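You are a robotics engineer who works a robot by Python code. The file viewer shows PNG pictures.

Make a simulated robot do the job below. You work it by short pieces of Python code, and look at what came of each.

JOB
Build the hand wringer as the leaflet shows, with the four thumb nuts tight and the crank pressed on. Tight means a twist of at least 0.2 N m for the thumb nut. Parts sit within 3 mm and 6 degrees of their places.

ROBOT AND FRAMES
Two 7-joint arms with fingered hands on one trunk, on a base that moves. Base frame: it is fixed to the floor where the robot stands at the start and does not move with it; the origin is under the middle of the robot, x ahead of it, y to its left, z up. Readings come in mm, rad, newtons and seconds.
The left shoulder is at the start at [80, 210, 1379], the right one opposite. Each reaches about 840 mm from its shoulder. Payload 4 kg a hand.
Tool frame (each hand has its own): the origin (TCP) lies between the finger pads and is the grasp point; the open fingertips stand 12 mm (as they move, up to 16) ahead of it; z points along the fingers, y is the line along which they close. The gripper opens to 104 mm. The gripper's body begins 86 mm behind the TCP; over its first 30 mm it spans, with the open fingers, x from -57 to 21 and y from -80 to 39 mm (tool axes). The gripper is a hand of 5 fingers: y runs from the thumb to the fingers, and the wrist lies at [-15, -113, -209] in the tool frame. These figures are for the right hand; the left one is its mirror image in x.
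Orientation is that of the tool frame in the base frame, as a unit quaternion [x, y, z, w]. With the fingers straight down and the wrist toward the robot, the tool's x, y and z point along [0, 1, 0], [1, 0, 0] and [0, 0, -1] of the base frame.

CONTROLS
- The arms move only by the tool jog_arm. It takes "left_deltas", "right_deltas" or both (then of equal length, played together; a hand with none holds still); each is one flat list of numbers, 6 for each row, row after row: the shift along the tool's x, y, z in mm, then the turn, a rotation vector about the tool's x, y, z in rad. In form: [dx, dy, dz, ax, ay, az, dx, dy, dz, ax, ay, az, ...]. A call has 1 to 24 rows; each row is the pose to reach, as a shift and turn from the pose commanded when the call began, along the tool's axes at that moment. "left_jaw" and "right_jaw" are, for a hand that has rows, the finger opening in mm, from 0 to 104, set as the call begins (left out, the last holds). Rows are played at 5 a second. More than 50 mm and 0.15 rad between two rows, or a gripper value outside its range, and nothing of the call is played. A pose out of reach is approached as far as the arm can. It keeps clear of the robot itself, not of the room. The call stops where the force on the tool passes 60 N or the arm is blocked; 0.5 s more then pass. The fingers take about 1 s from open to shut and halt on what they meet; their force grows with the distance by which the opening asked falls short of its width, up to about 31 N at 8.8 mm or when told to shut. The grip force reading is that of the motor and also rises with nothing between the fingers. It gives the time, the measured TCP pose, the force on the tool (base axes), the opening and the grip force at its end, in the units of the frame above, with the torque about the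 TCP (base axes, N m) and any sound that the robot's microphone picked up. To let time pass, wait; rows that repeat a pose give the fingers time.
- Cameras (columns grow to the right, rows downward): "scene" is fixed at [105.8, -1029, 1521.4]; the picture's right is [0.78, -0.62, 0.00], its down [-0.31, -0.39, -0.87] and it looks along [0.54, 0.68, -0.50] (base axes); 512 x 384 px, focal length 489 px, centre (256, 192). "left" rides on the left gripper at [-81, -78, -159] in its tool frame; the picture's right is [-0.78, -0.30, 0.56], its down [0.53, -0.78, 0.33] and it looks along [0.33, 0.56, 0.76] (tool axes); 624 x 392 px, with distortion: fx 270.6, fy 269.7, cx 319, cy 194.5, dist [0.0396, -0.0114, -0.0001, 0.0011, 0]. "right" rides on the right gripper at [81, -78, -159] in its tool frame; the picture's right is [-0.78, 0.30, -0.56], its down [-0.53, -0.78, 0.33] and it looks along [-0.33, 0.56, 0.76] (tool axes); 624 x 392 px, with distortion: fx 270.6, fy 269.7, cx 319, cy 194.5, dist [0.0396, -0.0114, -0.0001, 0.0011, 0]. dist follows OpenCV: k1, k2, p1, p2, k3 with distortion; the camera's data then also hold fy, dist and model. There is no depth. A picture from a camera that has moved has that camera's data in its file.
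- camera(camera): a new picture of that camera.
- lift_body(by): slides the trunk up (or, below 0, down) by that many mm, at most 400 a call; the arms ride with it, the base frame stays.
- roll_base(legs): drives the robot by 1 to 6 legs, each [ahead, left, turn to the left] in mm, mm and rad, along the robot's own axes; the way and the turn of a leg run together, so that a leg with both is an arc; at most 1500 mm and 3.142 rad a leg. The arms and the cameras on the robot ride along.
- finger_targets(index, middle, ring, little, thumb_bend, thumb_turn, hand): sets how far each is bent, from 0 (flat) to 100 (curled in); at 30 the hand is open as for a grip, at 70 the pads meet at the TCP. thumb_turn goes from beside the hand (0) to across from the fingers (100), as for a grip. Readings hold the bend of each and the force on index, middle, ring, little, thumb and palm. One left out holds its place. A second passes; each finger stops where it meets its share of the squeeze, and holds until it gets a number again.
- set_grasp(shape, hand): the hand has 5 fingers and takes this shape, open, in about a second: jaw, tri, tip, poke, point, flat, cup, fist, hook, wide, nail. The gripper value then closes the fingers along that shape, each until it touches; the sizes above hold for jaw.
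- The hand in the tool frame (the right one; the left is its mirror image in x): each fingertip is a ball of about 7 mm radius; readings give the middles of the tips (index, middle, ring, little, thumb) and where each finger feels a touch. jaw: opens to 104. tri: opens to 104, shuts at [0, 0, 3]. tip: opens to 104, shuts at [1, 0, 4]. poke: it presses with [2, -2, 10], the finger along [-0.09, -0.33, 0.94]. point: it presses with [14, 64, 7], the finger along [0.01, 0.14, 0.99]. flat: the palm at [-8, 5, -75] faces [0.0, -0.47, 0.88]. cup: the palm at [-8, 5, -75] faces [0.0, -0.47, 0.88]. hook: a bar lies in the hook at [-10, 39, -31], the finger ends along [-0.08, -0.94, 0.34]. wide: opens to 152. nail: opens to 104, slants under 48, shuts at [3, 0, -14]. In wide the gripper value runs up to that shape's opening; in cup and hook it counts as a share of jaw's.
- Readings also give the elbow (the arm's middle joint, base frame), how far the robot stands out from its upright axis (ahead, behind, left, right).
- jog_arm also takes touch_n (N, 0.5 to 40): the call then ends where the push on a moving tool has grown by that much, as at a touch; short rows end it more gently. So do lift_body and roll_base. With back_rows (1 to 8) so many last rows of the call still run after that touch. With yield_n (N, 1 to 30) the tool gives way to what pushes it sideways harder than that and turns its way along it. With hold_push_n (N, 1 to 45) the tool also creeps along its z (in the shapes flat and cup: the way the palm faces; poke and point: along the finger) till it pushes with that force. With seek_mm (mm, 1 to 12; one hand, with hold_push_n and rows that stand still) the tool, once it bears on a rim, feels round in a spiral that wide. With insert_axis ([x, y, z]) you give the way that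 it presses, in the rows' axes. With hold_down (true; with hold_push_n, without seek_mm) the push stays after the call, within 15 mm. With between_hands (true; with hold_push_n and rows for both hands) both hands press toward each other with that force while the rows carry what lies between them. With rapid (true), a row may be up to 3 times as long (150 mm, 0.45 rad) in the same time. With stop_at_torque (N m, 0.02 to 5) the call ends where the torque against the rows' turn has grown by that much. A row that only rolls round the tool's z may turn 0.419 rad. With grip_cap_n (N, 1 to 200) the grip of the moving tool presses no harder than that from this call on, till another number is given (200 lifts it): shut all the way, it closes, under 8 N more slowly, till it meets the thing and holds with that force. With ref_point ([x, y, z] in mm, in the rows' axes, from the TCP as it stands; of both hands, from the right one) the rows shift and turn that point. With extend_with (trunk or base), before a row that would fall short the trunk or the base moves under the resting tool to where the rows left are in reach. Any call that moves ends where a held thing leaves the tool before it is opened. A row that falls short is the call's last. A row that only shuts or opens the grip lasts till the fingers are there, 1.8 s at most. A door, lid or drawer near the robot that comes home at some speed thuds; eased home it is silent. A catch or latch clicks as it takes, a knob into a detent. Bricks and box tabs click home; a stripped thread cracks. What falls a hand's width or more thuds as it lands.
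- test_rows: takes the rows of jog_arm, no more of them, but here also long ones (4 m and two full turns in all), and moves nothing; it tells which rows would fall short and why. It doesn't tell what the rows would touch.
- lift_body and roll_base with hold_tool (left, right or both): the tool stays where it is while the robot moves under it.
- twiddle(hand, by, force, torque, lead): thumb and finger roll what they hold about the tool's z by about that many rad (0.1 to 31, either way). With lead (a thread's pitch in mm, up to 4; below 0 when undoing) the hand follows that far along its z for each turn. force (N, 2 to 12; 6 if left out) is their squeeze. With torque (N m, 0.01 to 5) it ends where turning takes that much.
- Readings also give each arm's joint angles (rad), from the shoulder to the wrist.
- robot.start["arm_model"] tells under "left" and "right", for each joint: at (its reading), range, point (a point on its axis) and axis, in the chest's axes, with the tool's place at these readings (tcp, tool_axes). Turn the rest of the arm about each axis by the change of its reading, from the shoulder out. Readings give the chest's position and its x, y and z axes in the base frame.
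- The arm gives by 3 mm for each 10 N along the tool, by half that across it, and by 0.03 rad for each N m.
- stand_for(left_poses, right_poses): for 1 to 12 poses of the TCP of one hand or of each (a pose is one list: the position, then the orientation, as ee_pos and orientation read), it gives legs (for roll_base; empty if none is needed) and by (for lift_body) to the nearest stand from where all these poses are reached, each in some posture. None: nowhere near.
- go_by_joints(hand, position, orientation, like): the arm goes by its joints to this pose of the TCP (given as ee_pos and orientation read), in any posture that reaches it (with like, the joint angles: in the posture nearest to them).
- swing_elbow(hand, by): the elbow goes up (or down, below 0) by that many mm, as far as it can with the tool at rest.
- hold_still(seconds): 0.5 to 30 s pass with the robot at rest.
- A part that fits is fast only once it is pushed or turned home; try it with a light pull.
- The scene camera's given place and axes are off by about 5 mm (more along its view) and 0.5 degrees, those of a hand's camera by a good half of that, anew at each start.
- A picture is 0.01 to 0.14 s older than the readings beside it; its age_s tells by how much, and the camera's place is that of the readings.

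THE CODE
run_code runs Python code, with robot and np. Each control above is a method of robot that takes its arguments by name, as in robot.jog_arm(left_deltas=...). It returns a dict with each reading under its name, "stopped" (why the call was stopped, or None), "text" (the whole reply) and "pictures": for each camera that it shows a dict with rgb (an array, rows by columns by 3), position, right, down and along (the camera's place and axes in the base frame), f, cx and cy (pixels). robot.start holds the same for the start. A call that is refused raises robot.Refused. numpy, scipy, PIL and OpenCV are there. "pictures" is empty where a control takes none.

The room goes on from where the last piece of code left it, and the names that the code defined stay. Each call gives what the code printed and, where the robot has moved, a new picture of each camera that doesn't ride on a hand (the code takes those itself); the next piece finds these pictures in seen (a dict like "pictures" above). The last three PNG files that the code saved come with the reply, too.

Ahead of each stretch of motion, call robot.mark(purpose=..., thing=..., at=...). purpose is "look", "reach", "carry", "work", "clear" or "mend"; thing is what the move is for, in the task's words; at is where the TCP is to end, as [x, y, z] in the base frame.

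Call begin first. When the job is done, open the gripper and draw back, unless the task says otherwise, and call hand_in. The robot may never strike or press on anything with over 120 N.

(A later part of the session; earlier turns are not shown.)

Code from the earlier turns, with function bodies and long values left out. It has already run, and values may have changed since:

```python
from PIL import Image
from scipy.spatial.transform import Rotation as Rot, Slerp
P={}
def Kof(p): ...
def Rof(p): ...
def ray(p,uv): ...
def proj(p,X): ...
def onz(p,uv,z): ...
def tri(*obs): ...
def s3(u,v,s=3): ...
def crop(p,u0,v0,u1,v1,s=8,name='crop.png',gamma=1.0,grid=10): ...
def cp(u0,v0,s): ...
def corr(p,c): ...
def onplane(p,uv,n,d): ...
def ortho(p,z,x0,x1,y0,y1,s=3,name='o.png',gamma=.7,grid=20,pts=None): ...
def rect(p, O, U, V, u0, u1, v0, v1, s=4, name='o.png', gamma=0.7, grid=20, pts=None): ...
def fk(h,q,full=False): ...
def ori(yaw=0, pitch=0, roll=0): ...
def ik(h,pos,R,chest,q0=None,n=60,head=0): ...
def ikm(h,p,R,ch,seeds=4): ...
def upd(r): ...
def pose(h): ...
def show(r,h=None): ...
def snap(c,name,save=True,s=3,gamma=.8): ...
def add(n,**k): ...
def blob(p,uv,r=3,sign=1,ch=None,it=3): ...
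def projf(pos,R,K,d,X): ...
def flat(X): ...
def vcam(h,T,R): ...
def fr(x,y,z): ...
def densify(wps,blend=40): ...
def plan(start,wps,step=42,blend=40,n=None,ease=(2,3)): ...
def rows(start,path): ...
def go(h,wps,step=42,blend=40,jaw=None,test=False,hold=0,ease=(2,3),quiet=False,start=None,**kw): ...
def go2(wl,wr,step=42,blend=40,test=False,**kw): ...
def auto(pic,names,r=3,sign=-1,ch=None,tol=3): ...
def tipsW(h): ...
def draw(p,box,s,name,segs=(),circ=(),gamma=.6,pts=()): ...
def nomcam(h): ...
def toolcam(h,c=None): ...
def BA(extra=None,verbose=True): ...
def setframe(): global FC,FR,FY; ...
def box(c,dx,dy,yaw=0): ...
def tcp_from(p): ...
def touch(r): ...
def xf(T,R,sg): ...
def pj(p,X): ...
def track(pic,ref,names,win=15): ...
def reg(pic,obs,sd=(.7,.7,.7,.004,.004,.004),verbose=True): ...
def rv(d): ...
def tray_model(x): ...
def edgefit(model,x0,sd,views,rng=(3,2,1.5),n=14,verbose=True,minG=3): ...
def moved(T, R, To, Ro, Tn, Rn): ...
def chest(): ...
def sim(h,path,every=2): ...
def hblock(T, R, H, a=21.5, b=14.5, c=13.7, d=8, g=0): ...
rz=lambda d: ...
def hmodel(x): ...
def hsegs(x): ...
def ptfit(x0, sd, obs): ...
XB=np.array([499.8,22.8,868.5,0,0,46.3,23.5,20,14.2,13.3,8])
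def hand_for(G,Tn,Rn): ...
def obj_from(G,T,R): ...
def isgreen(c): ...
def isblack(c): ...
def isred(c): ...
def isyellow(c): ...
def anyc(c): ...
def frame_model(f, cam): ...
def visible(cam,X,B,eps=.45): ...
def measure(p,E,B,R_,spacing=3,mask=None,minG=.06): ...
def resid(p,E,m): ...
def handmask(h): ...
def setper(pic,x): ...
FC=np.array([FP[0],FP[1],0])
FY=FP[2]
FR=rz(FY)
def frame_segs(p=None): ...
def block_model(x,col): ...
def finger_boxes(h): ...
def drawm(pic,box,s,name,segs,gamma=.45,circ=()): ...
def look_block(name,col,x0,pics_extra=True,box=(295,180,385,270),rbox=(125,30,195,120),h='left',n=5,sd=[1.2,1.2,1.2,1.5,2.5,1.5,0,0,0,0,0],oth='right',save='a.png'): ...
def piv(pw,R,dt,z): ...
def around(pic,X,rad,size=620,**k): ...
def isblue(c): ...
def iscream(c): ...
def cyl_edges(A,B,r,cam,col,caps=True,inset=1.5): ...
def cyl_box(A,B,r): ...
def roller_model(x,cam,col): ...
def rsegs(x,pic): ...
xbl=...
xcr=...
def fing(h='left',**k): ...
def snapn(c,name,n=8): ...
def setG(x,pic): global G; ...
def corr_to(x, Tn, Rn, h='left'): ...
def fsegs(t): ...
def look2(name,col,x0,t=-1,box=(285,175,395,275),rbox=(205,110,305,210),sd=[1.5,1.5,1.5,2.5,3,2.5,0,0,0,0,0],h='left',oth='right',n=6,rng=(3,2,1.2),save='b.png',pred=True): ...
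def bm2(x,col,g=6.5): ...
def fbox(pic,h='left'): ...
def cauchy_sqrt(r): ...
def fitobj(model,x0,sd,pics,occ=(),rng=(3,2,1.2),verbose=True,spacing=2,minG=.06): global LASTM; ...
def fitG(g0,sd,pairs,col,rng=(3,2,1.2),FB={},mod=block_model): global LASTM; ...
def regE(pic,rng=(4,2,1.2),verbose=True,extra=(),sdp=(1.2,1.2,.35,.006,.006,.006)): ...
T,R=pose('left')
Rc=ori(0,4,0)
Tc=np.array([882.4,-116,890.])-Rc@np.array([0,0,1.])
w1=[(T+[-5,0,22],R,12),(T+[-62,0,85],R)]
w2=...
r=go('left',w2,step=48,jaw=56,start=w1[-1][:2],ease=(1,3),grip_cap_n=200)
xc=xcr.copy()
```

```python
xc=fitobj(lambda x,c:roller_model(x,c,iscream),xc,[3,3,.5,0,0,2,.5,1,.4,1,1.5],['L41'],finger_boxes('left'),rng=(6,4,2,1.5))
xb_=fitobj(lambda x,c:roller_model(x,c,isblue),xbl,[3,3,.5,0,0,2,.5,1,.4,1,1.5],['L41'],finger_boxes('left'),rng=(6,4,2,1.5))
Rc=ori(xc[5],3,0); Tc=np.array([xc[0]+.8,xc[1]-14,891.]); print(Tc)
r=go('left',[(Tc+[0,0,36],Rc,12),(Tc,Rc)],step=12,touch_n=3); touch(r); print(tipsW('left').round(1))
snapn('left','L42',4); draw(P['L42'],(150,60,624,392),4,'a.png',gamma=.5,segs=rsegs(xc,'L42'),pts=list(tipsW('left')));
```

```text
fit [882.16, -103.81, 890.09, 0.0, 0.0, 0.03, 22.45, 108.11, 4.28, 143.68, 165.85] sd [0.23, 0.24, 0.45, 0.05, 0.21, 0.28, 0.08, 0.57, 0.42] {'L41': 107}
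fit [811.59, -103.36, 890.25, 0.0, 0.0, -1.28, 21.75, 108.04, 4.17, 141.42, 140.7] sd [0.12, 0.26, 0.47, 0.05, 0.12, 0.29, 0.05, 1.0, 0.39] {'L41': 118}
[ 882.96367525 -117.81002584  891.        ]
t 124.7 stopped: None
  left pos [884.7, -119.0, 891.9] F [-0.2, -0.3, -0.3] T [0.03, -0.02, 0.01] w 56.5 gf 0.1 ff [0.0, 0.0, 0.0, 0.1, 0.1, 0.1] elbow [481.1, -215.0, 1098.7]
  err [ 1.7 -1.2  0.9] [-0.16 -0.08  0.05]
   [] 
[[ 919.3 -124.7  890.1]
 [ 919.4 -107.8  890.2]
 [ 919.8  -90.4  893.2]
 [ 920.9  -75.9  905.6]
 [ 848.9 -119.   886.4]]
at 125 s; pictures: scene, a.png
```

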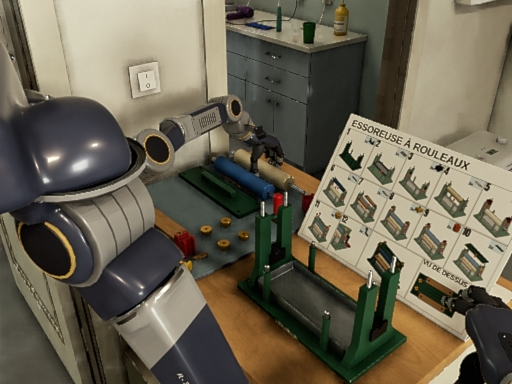

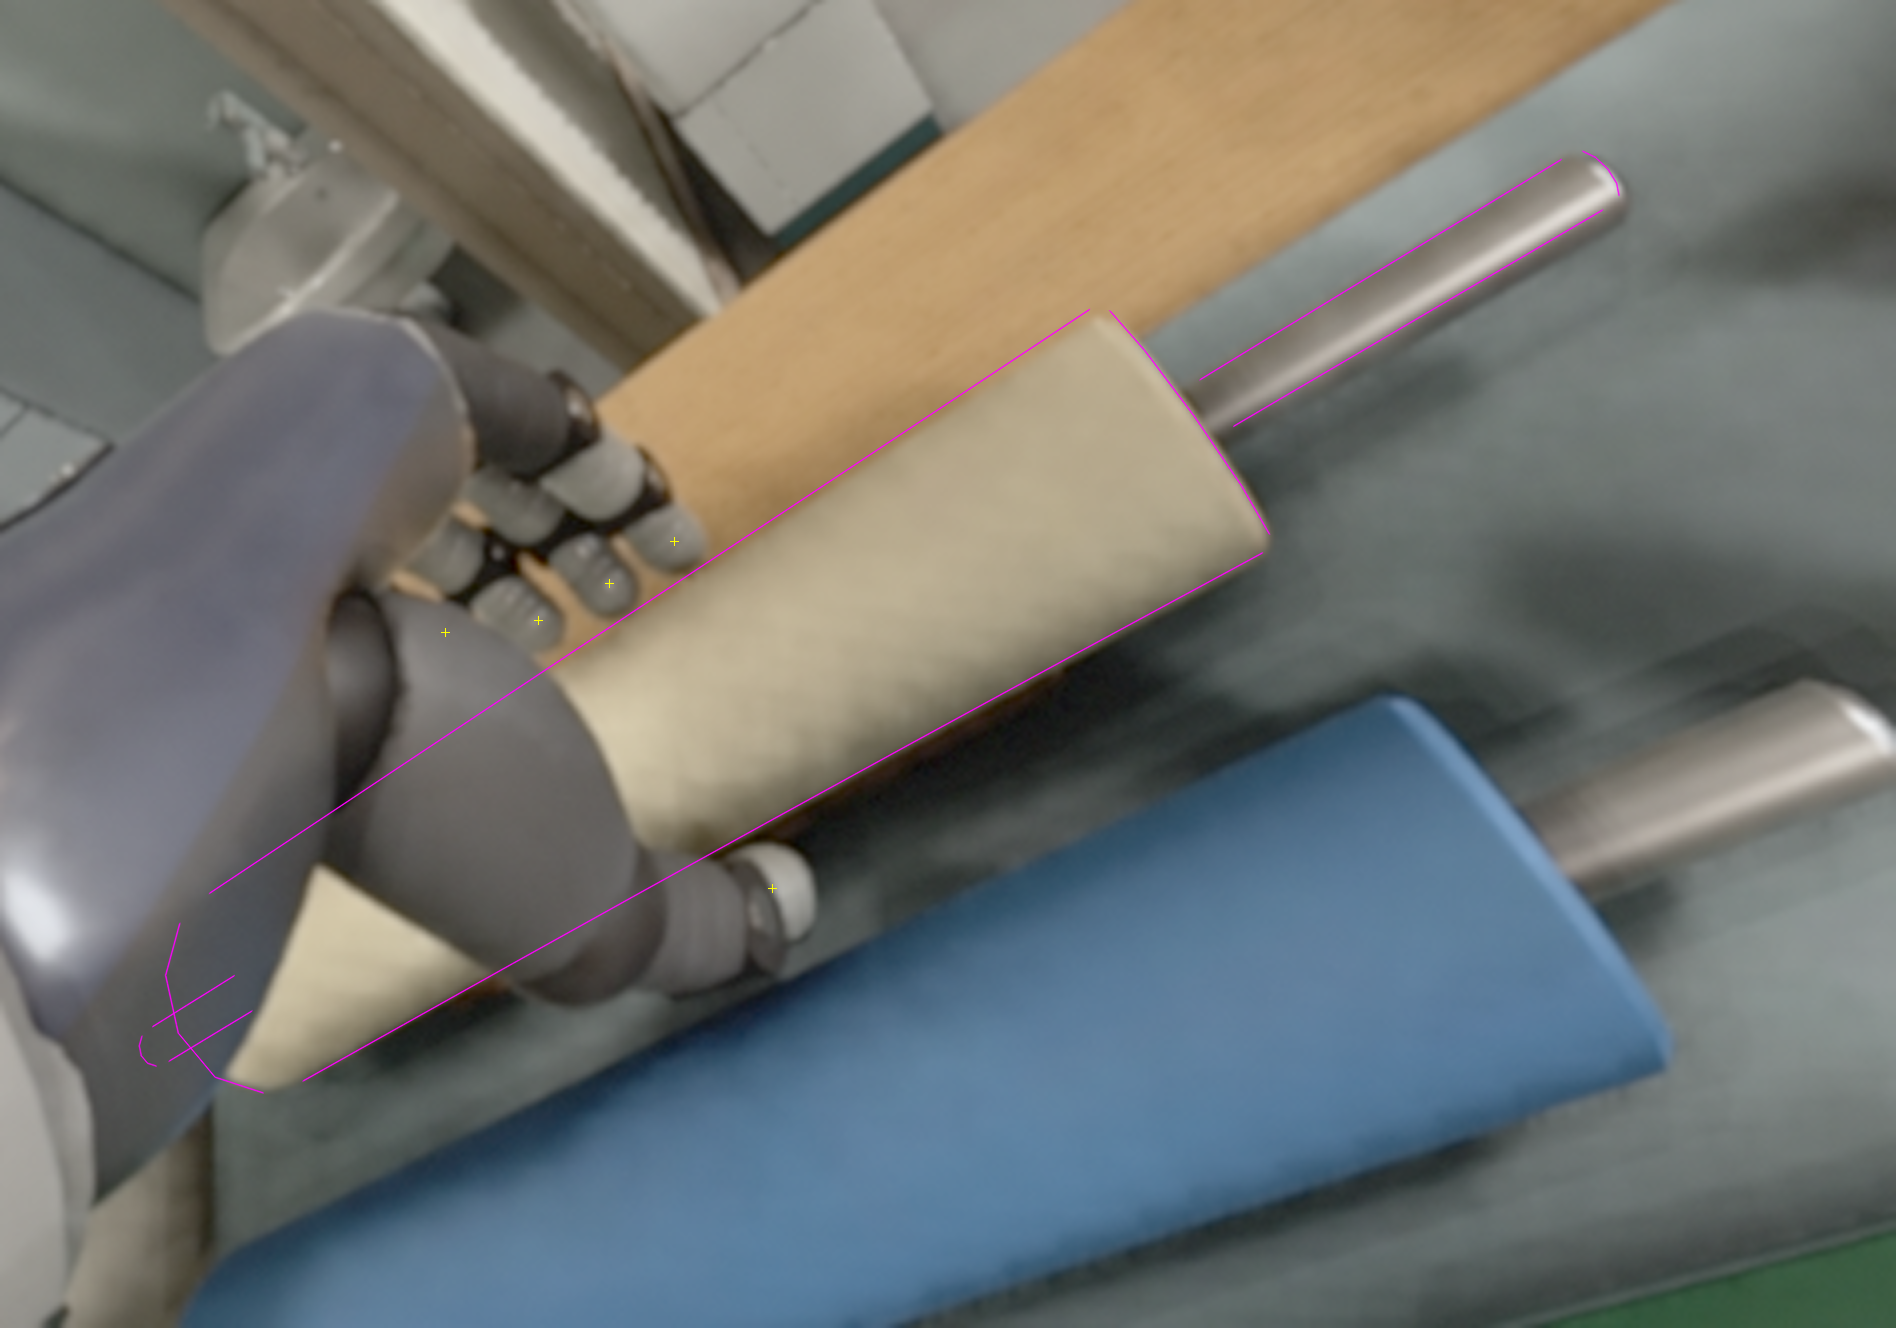

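```python
T,R=pose('left'); T1=np.array([882.6,-115.5,888.5])
r=upd(robot.jog_arm(left_deltas=rows((T,R),[(T1,Rc)]*4),left_jaw=30,grip_cap_n=26)); show(r,'left'); touch(r); print(tipsW('left').round(1))
snapn('left','L43',4); x1=fitobj(lambda x,c:roller_model(x,c,iscream),np.r_[xc[:6],22,108,5,142,166],[3,2,1,0,0,3,.2,.3,.2,0,.5],['L43'],finger_boxes('left'),rng=(6,4,2,1.5))
draw(P['L43'],(150,60,624,392),4,'a.png',gamma=.5,segs=rsegs(x1,'L43'),pts=list(tipsW('left')));
```

```text
t 125.9 stopped: None
  left pos [882.4, -116.3, 887.1] F [-0.8, -1.0, -0.8] T [0.02, -0.01, -0.2] w 36.8 gf 25.7 ff [12.5, 6.6, 3.6, 1.3, 23.3, 0.0] elbow [479.1, -218.7, 1097.3]
   ['left_touch: [[-5.4, 22.3, 2.9], [11.6, 22.2, 2.3], [27.5, 22.0, 0.1], [43.3, 19.9, -11.3], [0.1, -21.7, 0.8]]'] 
[[ 908.4 -122.4  884.4]
 [ 909.1 -105.5  885.1]
 [ 910.   -89.6  888.6]
 [ 907.   -73.5  900.3]
 [ 857.2 -116.1  882.3]]
noise 3.25
fit [881.94, -103.17, 889.39, 0.0, 0.0, 0.09, 22.12, 108.07, 4.12, 142.0, 165.73] sd [0.25, 0.22, 0.51, 0.1, 0.19, 0.23, 0.06, 0.34] {'L43': 81}
at 126 s; pictures: scene, a.png
```

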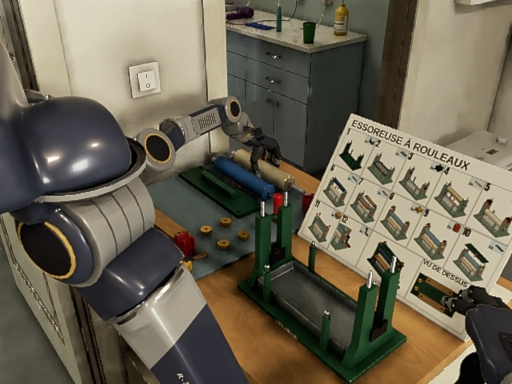

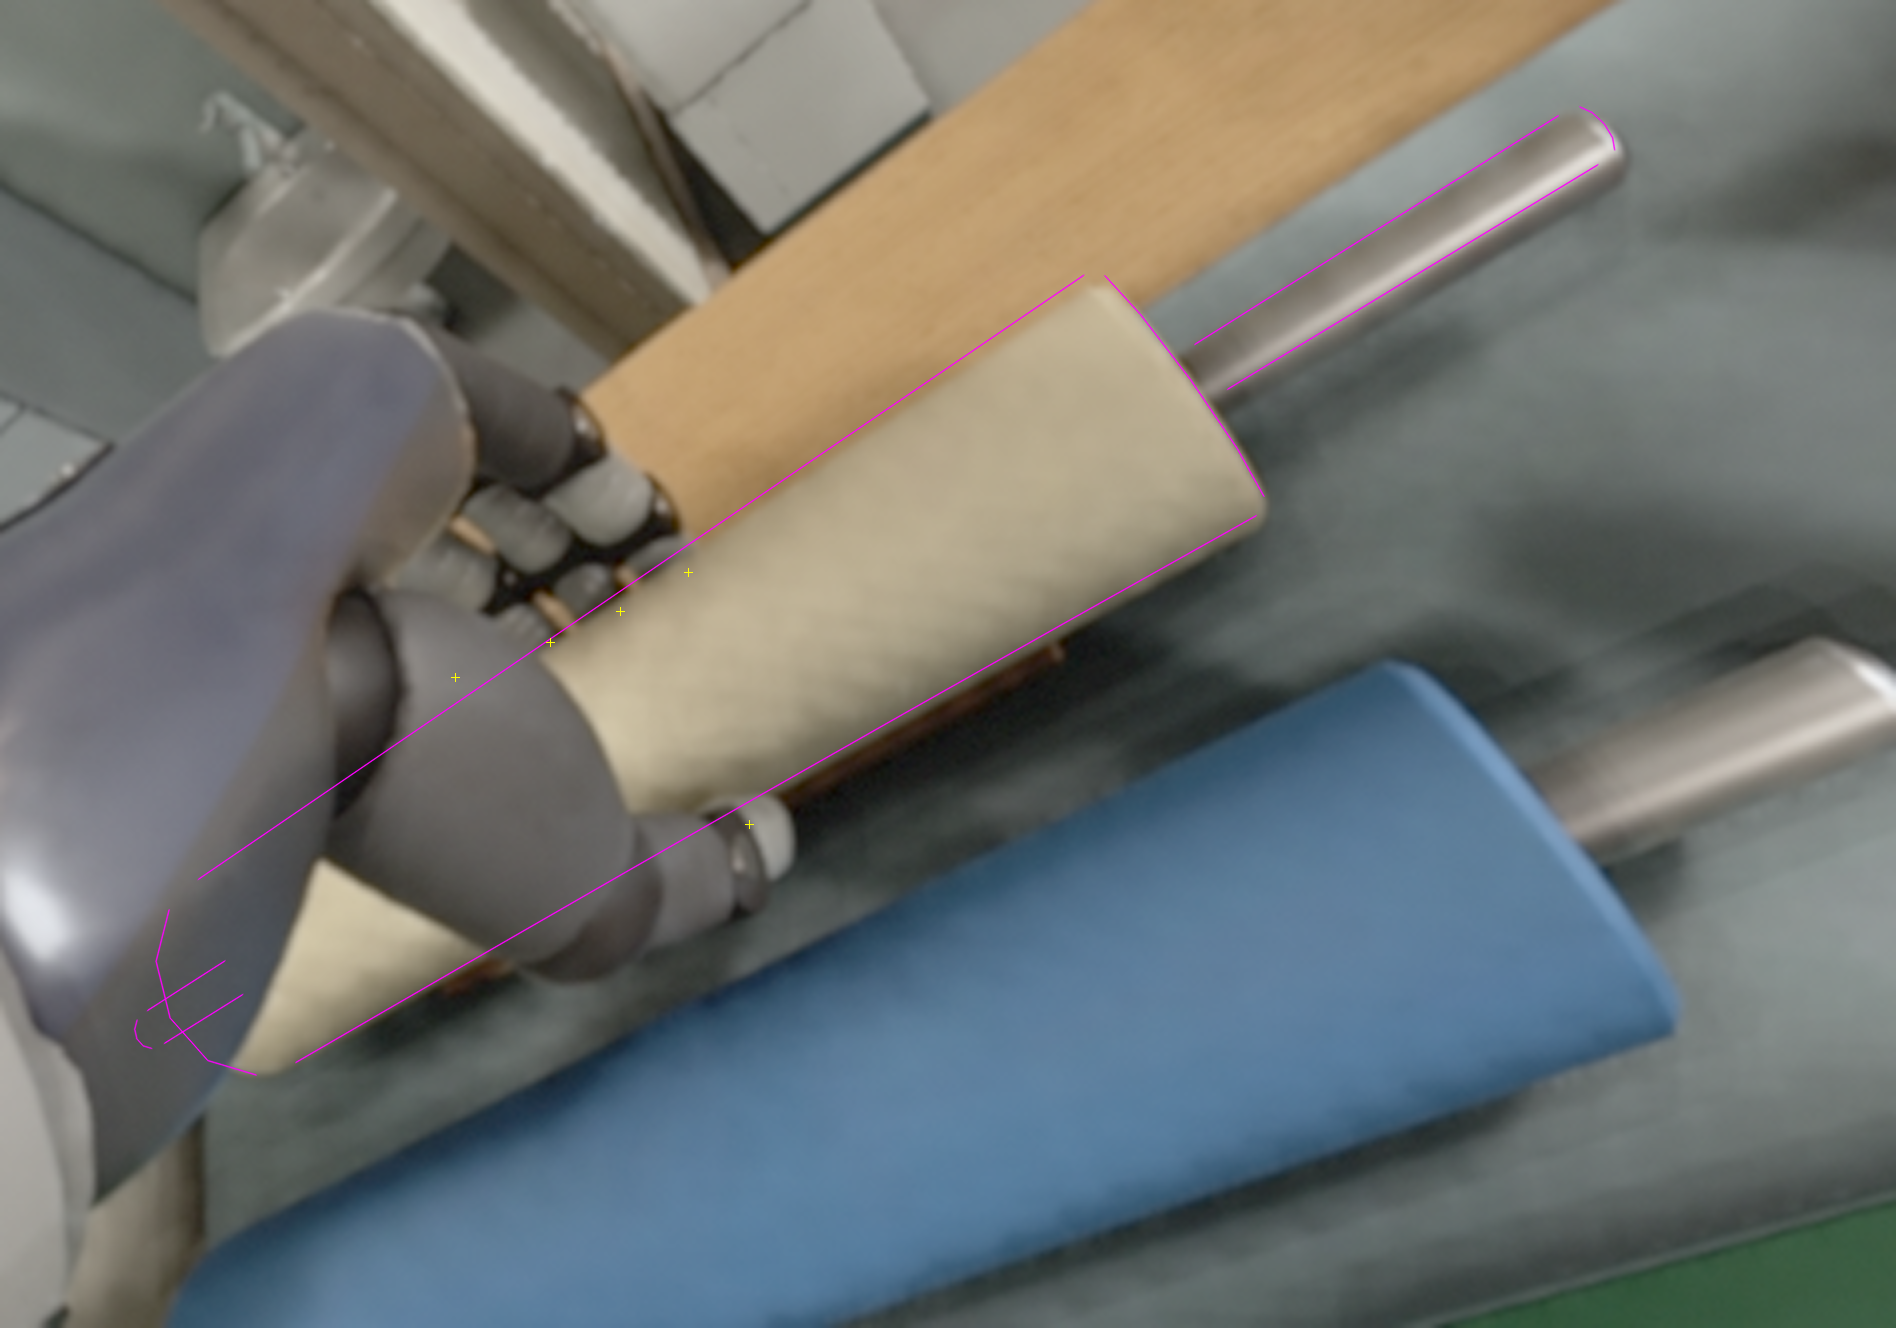

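```python
T,R=pose('left'); xo=x1.copy(); xo[2]=890; G=(R.T@(xo[:3]-T),R.T@rv(xo[3:6]))
Tn,Rn=hand_for(G,fr(0,0,1090),rz(FY))
robot.mark(purpose='carry',thing='cream roller',at=(Tn+[0,0,-156]).round().tolist())
w=[(T+[0,0,60],R,30),(np.array([770,-190,1095.]),R,70),(Tn+[5,70,12],Rn,50),(Tn,Rn)]
go('left',w,step=40,test=True)
r=go('left',w,step=40); touch(r)
def roller_model(x,cam,col):
    T=x[:3];ax=rv(x[3:6])[:,1];r,hl,rj,l1,l2=x[6:11]
    E=cyl_edges(T-ax*hl,T+ax*hl,r,cam,col)+cyl_edges(T+ax*(hl+4),T+ax*l1,rj,cam,anyc)[:2]+cyl_edges(T+ax*(hl+4),T+ax*l1,rj,cam,anyc)[6:]+cyl_edges(T-ax*l2,T-ax*(hl+4),rj,cam,anyc)[:6]
    return E,[cyl_box(T-ax*(hl-.5),T+ax*(hl-.5),r*1.2)]
snapn('left','L44',4); snapn('right','L44r',4); snapn('scene','L44s',4)
To,Ro=obj_from(G,*pose('left')); x0=np.r_[To,np.degrees(Rot.from_matrix(Ro).as_rotvec()),22,108,5.5,142,166]
a=draw(P['L44'],(100,0,624,392),3.5,'a.png',gamma=.55,segs=rsegs(x0,'L44')+frame_segs()); b=draw(P['L44r'],(100,0,330,250),5,'b.png',gamma=.5,segs=rsegs(x0,'L44r'))
```

```text
20 rows; every row is in reach
left fingertips at the last pose, as now bent (base frame): [[649.0, -594.0, 1085.0], [650.0, -578.0, 1086.0], [650.0, -562.0, 1089.0], [647.0, -546.0, 1101.0], [597.0, -589.0, 1083.0]]
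t 130.3 stopped: None
  left pos [623.7, -589.8, 1087.8] F [-0.1, -0.3, -6.3] T [-0.08, 0.0, 0.0] w 35.2 gf 18.3 ff [8.8, 4.6, 2.9, 0.0, 16.2, 0.0] elbow [315.6, -435.5, 1097.7]
  err [ 2.9 -2.8  0.7] [ 0.33 -0.    0.16]
   ['left_touch: [[-5.9, 21.8, 4.3], [11.0, 21.2, 4.7], [27.5, 21.1, -0.3], -, [0.6, -22.0, 3.0]]'] 
noise 10.08
at 130 s; pictures: scene, a.png, b.png
```

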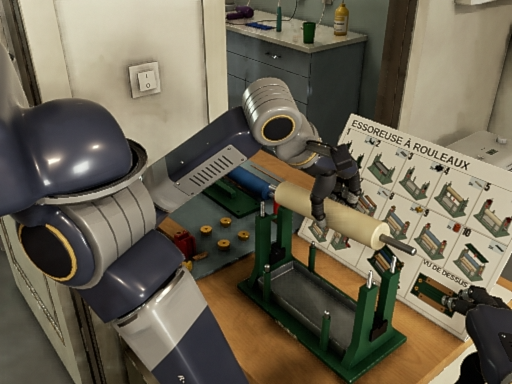

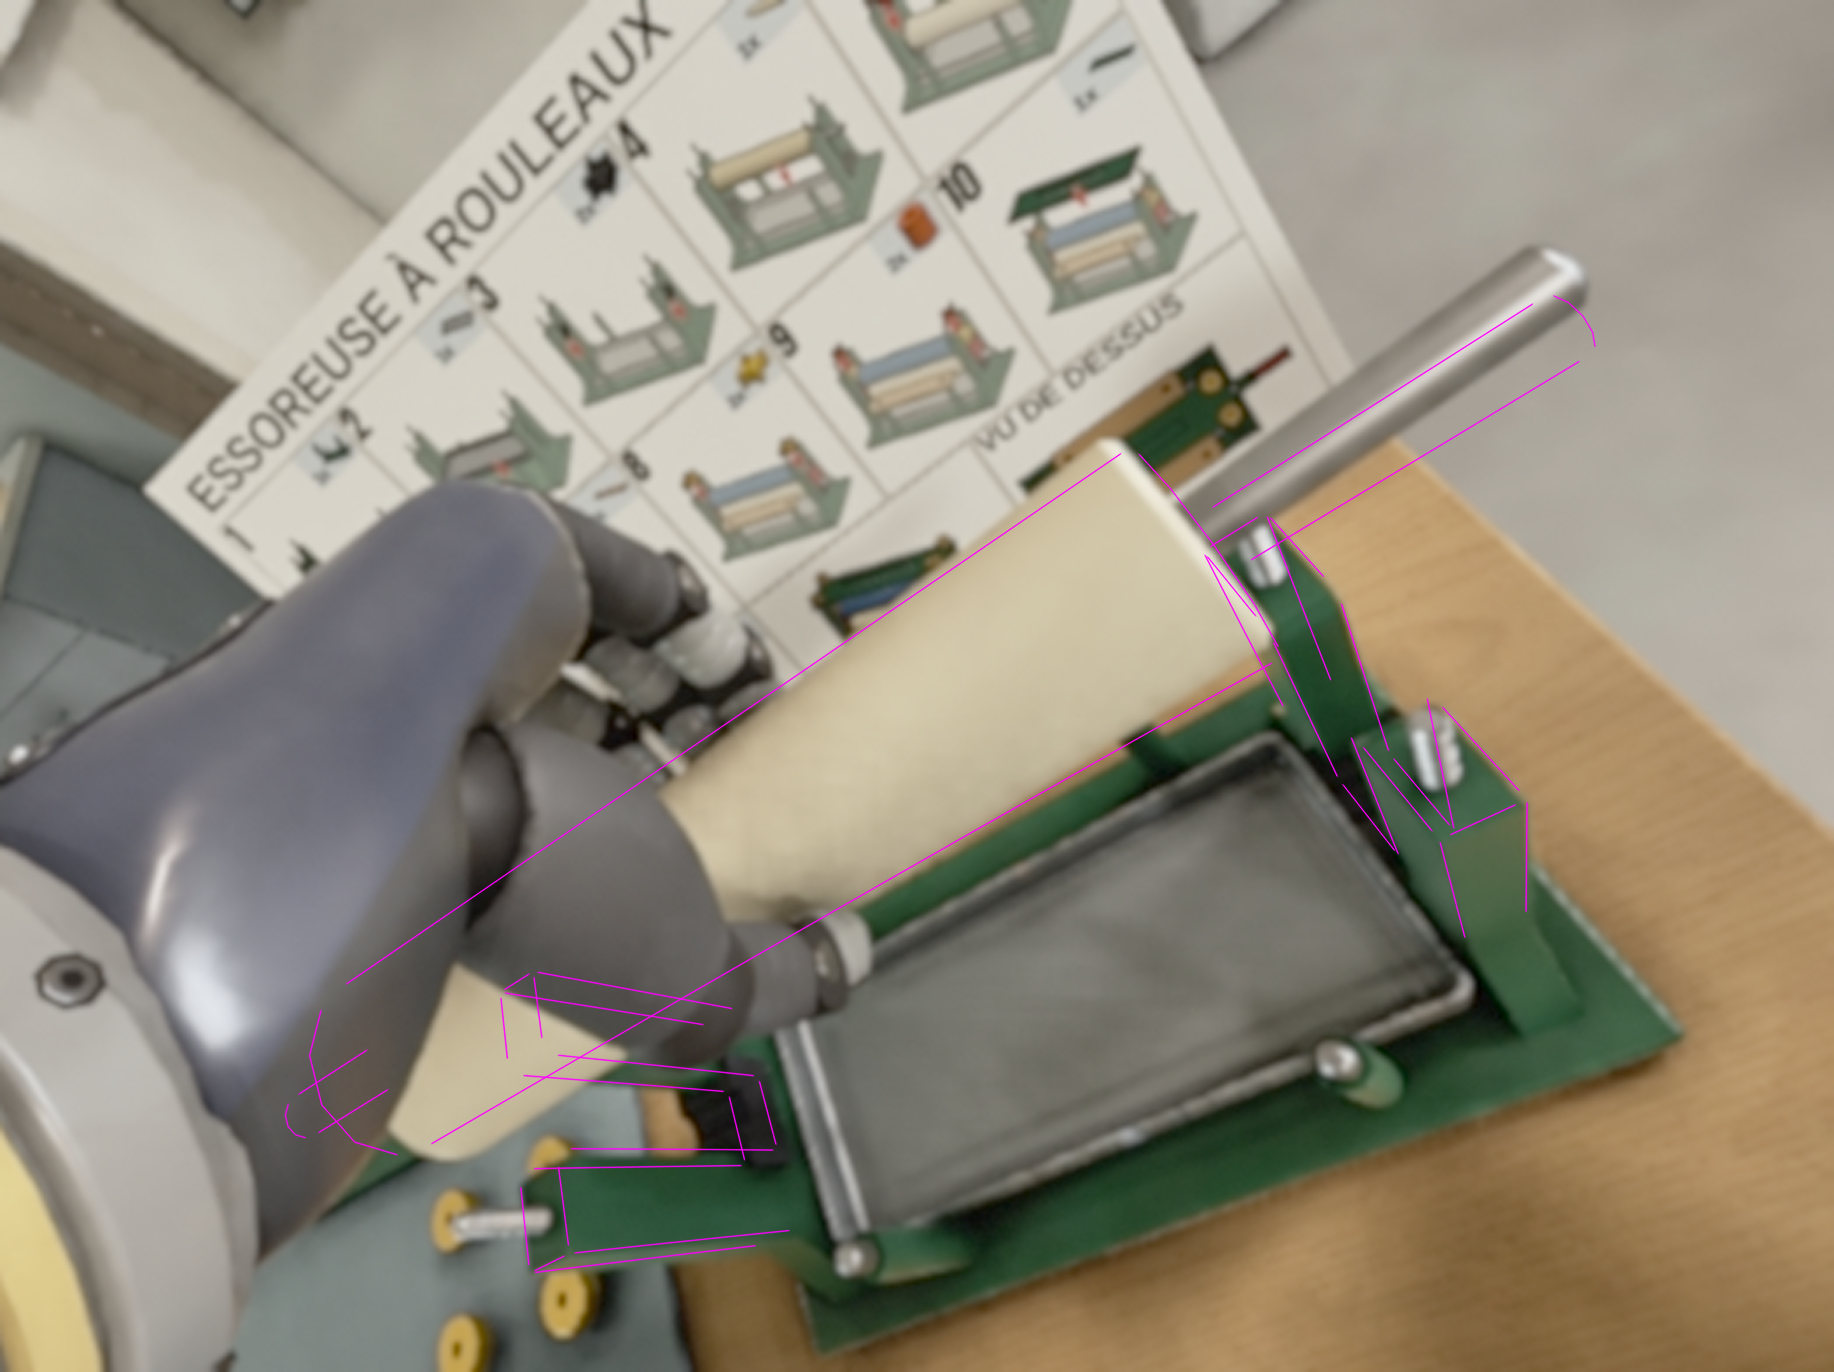

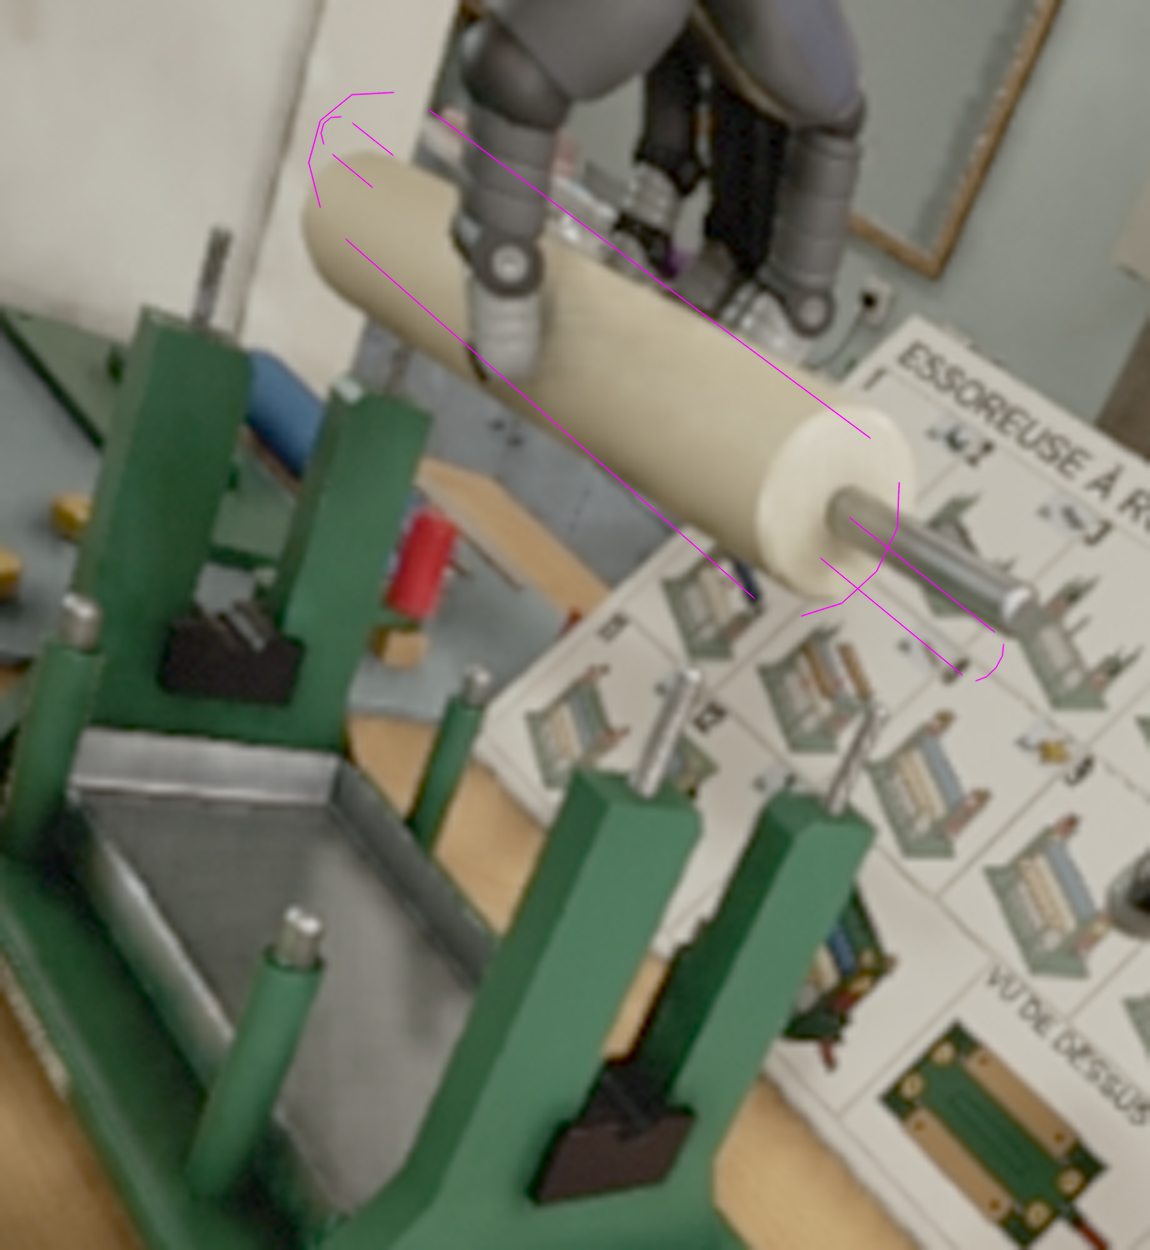

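```python
def look_roller(name,col,x0,sd=[3,3,3,3,0,2,.1,.2,.3,0,.5],snapit=True,rng=(7,4,2.5,1.5),box=(100,0,624,392),rbox=(100,0,330,280)):
    if snapit: snapn('left',name,4); snapn('right',name+'r',4)
    T0=x0[:3]; ax=rv(x0[3:6])[:,1]; ob=[cyl_box(T0-ax*108,T0+ax*108,27),cyl_box(T0-ax*166,T0+ax*142,8)]
    regE(name,extra=finger_boxes('left')+ob); regE(name+'r',extra=finger_boxes('left')+ob)
    x=fitobj(lambda x,c:roller_model(x,c,col),x0,sd,[name,name+'r'],finger_boxes('left'),rng=rng,spacing=3)
    ax=FR.T@rv(x[3:6])[:,1]; c=FR.T@(x[:3]-FC); print('centre',c.round(1),'L journal',(c+125*ax).round(1),'R journal',(c-125*ax).round(1))
    a=drawm(name,box,2,None,rsegs(x,name),gamma=.55); b=drawm(name+'r',rbox,3,None,rsegs(x,name+'r'))
    Hh=max(a.shape[0],b.shape[0]); pad=lambda im:np.pad(im,((0,Hh-im.shape[0]),(0,0),(0,0))); Image.fromarray(np.hstack([pad(a),pad(b)])).save('a.png'); return x
x0[2]-=2.5; x0[3]=-5.2; x0[5]+=0.5
x=look_roller('L44',iscream,x0,snapit=False)
```

```text
L44 n 185 mad 0.39 [0.0862, -0.389, 0.0455, -0.0041, 0.002, 0.001] tcp shift [ 1.1 -0.4  0.5]
L44r n 304 mad 0.33 [-0.7396, -0.6038, 0.0137, -0.0025, 0.0002, -0.0007] tcp shift [-0.3  1.2  0.4]
fit [623.6, -577.65, 1086.89, -5.21, -0.0, 0.42, 21.98, 108.06, 5.87, 142.0, 165.37] sd [0.13, 0.17, 0.16, 0.08, 0.06, 0.08, 0.17, 0.05, 0.2] {'L44': 77, 'L44r': 60}
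centre [   3.2   -3.7 1086.9] L journal [   1.6  120.8 1075.5] R journal [   4.8 -128.2 1098.2]
at 130 s; pictures: a.png
```

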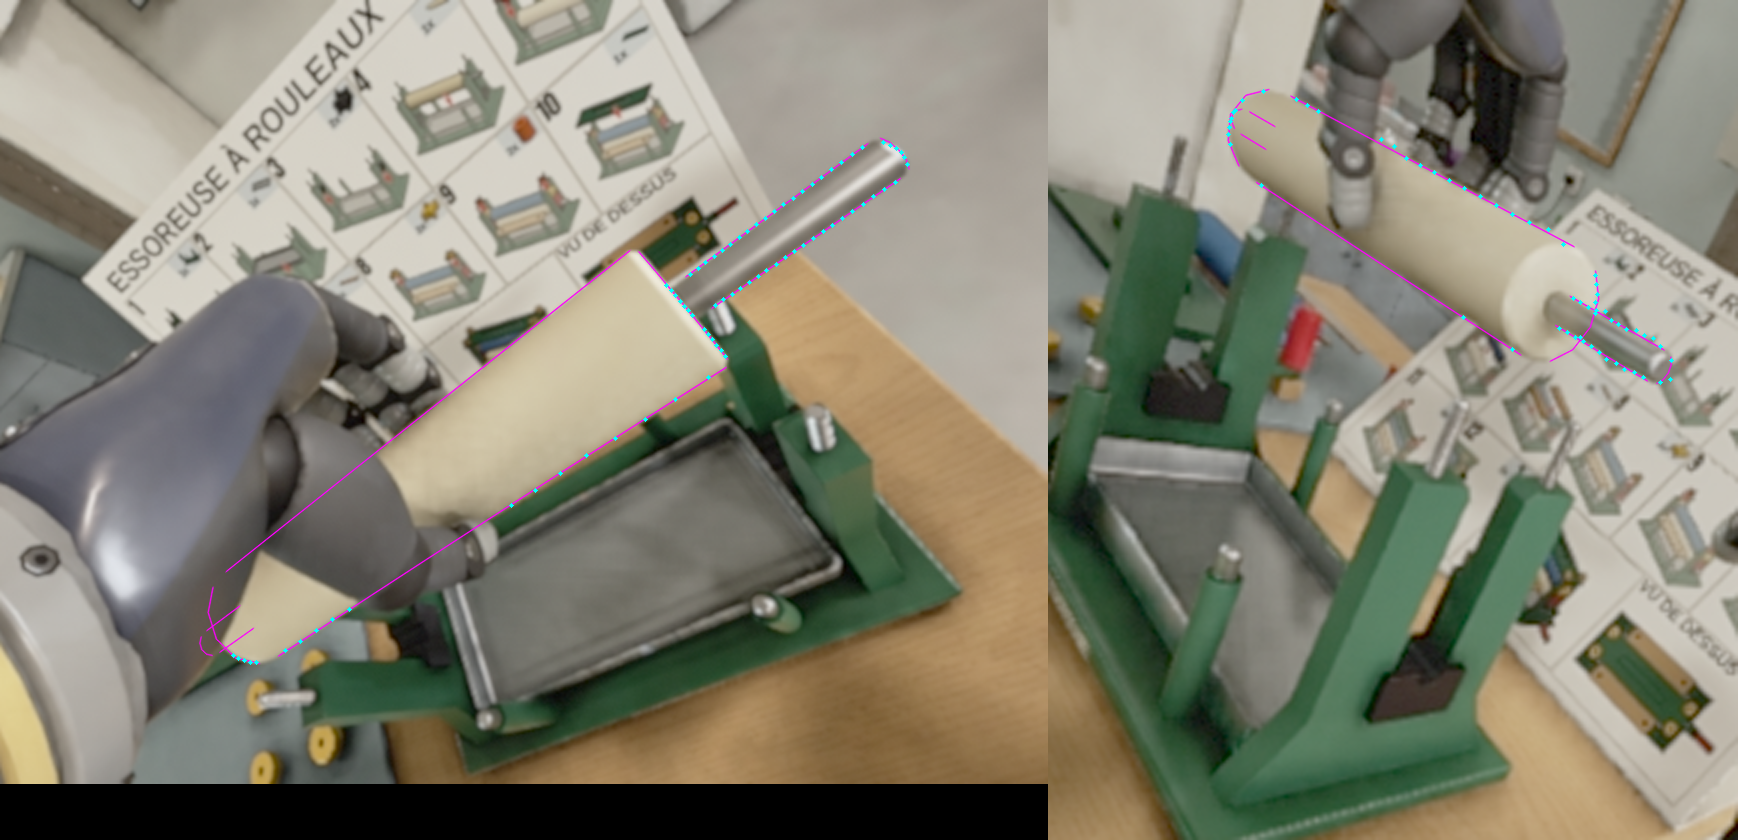

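```python
XC=x.copy(); setG(x,'L44')
Tn,Rn=corr_to(x,fr(0,0,968),rz(FY))
w=[(Tn+[0,0,103],Rn,8),(Tn,Rn)]
r=go('left',w,step=22); touch(r)
snapn('left','L45',4); snapn('right','L45r',4); regE('L45',extra=finger_boxes('left'),verbose=False)
To,Ro=obj_from(G,*tcp_from(P['L45'])); x0=np.r_[To,np.degrees(Rot.from_matrix(Ro).as_rotvec()),XC[6:]]
x=look_roller('L45',iscream,x0,snapit=False,rbox=(100,60,330,300))
```

```text
t 132.6 stopped: None
  left pos [620.1, -587.0, 967.1] F [-0.3, 0.5, -6.0] T [-0.04, 0.0, -0.04] w 35.2 gf 18.5 ff [8.7, 4.5, 2.8, 0.0, 16.1, 0.0] elbow [298.9, -394.6, 1042.7]
  err [-0.3 -0.9 -0.7] [-0.08 -0.09 -0.03]
   ['left_touch: [[-5.7, 21.9, 4.7], [11.7, 21.0, 3.9], [28.2, 21.5, 0.2], -, [-0.5, -22.1, 3.4]]'] 
noise 11.87
L45 n 219 mad 0.31 [-0.0827, -0.3919, -0.0465, -0.0026, 0.0027, 0.0012] tcp shift [ 0.9 -0.1  0.6]
L45r n 230 mad 0.31 [-0.89, -0.6573, 0.0244, -0.0024, -0.0004, -0.0001] tcp shift [-0.3  1.3  0.5]
fit [619.98, -574.18, 966.03, -0.3, -0.15, -0.24, 21.98, 108.08, 5.91, 142.0, 165.29] sd [0.17, 0.18, 0.29, 0.12, 0.08, 0.09, 0.19, 0.08, 0.25] {'L45': 53, 'L45r': 30}
centre [ -0.5  -0.3 966. ] L journal [ -0.6 124.7 965.4] R journal [  -0.3 -125.3  966.7]
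at 133 s; pictures: scene, a.png
```

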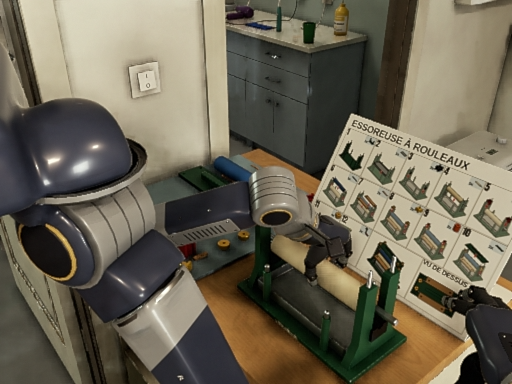

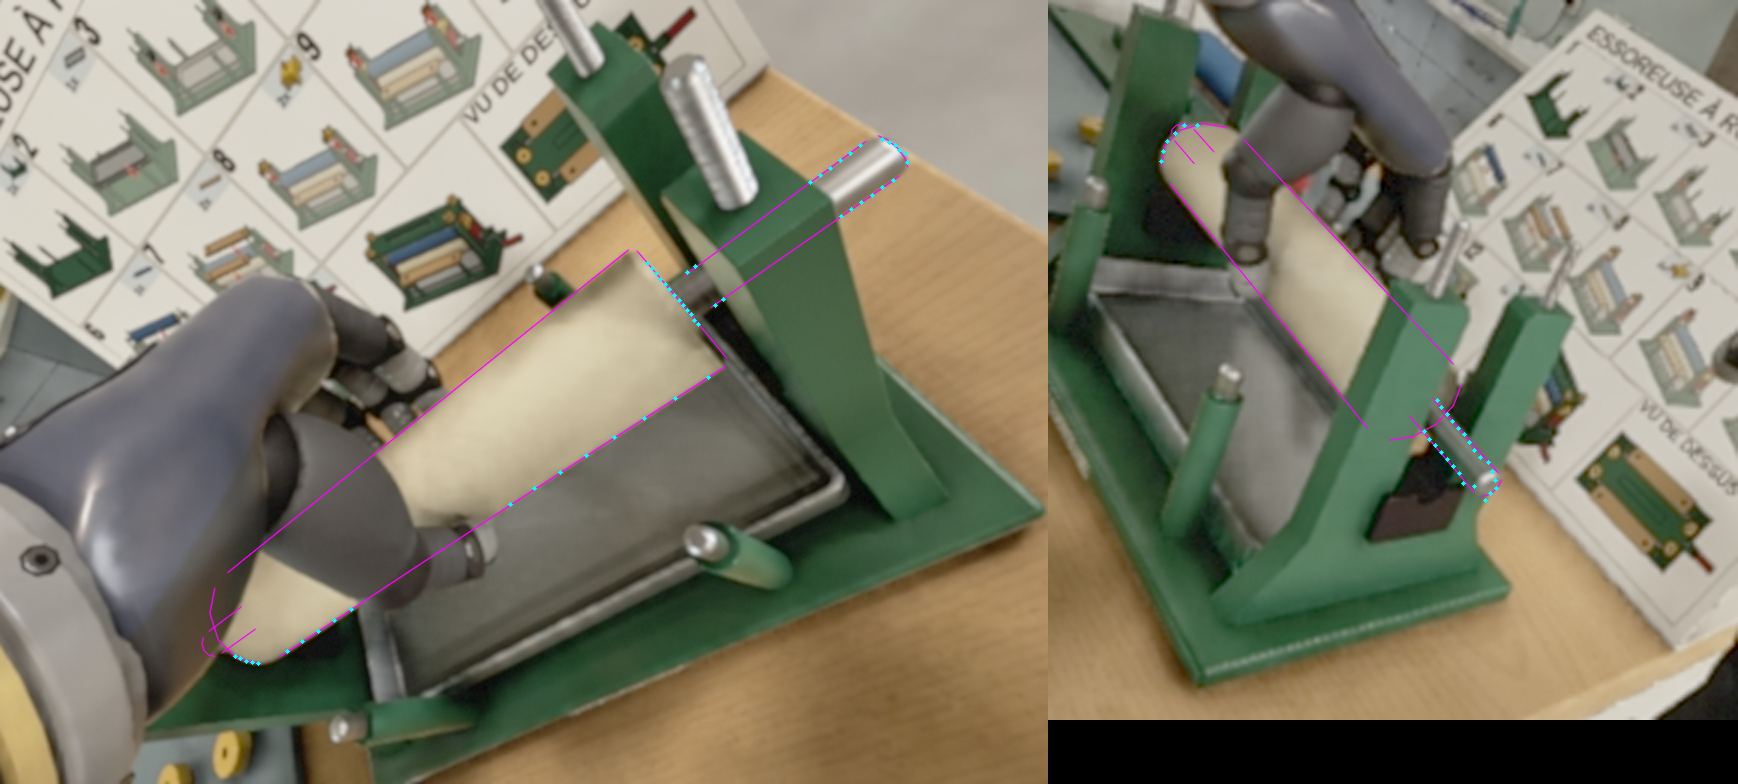

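```python
setG(x,'L45'); Tn,Rn=corr_to(x,fr(0,0,930),rz(FY)); Rn=pose('left')[1]
r=go('left',[(Tn,Rn)],step=5,touch_n=5.5,ease=(0,0)); touch(r)
snapn('left','L46',4); snapn('right','L46r',4); regE('L46',extra=finger_boxes('left'),verbose=False)
To,Ro=obj_from(G,*tcp_from(P['L46'])); x0=np.r_[To,np.degrees(Rot.from_matrix(Ro).as_rotvec()),XC[6:]]
x=look_roller('L46',iscream,x0,snapit=False,rbox=(100,60,330,300),rng=(4,2.5,1.5))
```

```text
t 134.7 stopped: stopped in row 8 (left hand): the force on the tool changed by as much as was asked; the commanded pose now lies on the row's line, as far along as the tool got
  left pos [619.8, -583.8, 940.7] F [0.6, 0.4, -5.4] T [-0.04, -0.01, 0.02] w 35.5 gf 20.5 ff [9.9, 5.4, 3.1, 0.0, 17.7, 0.1] elbow [290.4, -388.5, 1038.8]
  err [-0.8  2.9  9.7] [0.08 0.08 0.01]
   ['left_touch: [[-5.5, 22.0, 3.9], [11.0, 22.3, 2.6], [28.1, 21.5, -0.3], -, [0.4, -21.0, 2.8]]'] 
noise 4.56
noise 8.18
L46 n 179 mad 0.25 [1.2951, -0.5855, -0.142, -0.0006, 0.0022, -0.0014] tcp shift [ 0.2 -1.  -0.2]
L46r n 216 mad 0.34 [-0.8037, -0.5122, 0.025, -0.0026, -0.0007, -0.0007] tcp shift [-0.3  1.1  0.4]
fit [620.35, -572.68, 940.35, 0.33, 0.02, -0.45, 21.99, 108.05, 5.88, 142.0, 165.14] sd [0.18, 0.18, 0.32, 0.13, 0.08, 0.09, 0.19, 0.09, 0.25] {'L46': 49, 'L46r': 27}
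centre [ -0.1   1.2 940.4] L journal [  0.2 126.2 941.1] R journal [  -0.4 -123.8  939.6]
at 135 s; pictures: scene, a.png
```

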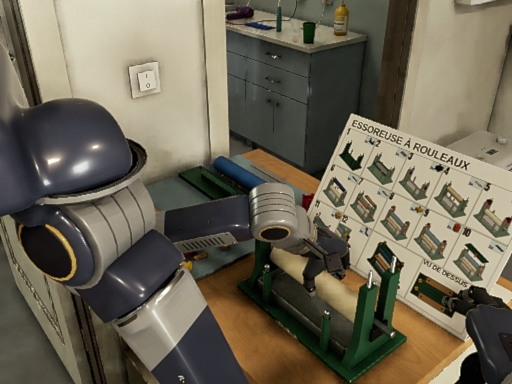

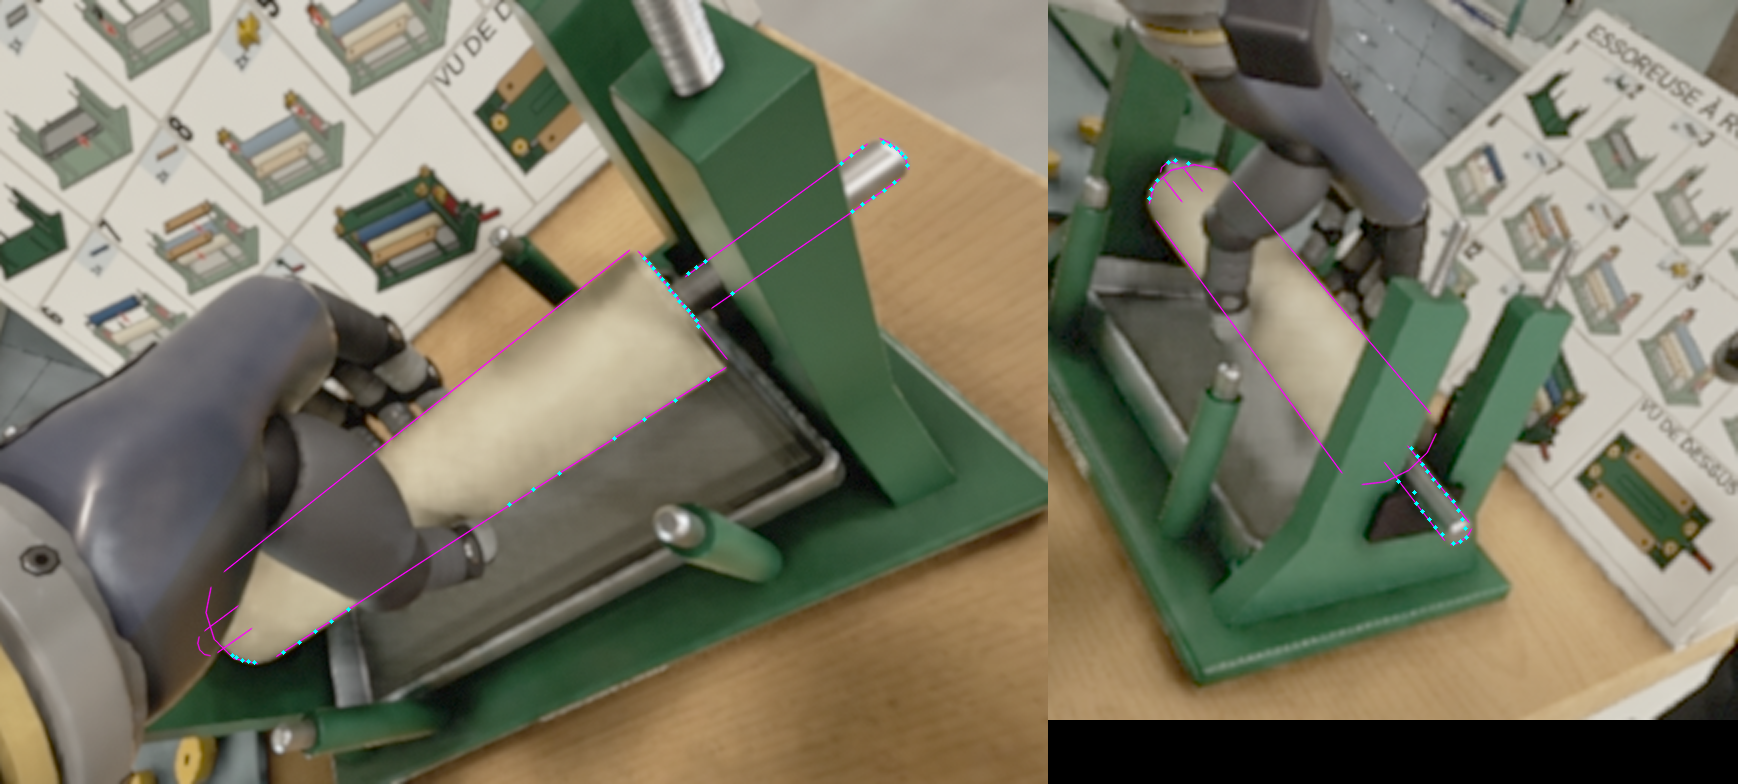

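```python
T,R=pose('left'); T1=T+[0,-1.3,-2.6]
r=upd(robot.jog_arm(left_deltas=rows((T,R),[(T+[0,-1.3,-1],R),(T1,R)]))); show(r,'left')
robot.mark(purpose='clear',thing='cream roller',at=(T+[0,0,60]).round().tolist())
r=upd(robot.jog_arm(left_deltas=[0]*6,left_jaw=62)); show(r,'left'); touch(r)
x0=x.copy(); x0[2]=938.6; x0[1]-=1; x0[3]=0
x=look_roller('L47',iscream,x0,rbox=(100,60,330,300),rng=(4,2.5,1.5))
```

```text
t 135.5 stopped: None
  left pos [621.0, -587.5, 940.9] F [-1.7, 2.2, 1.8] T [-0.01, 0.02, 0.02] w 35.5 gf 20.9 ff [9.2, 5.3, 3.1, 0.2, 19.8, 0.0] elbow [294.9, -388.4, 1039.3]
t 137.6 stopped: None
  left pos [621.0, -588.2, 940.7] F [-0.5, -0.1, 1.1] T [0.01, 0.02, 0.0] w 62.0 gf 0.0 ff [0.1, 0.0, 0.1, 0.0, 0.0, 0.1] elbow [297.7, -387.7, 1041.9]
   [] 
noise 4.98
noise 3.23
L47 n 186 mad 0.27 [0.5741, -1.7359, -0.3785, -0.0004, 0.0022, 0.0002] tcp shift [ 1.1 -1.3  0.7]
L47r n 216 mad 0.28 [-0.8432, -0.5993, 0.0204, -0.0029, -0.0004, -0.0012] tcp shift [-0.3  1.3  0.5]
fit [620.99, -574.2, 939.19, 0.08, 0.02, -0.5, 21.98, 108.1, 5.87, 142.0, 164.74] sd [0.18, 0.18, 0.33, 0.13, 0.08, 0.09, 0.19, 0.08, 0.24] {'L47': 50, 'L47r': 26}
centre [  0.5  -0.3 939.2] L journal [  0.9 124.7 939.4] R journal [   0.1 -125.3  939. ]
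at 138 s; pictures: scene, a.png
```

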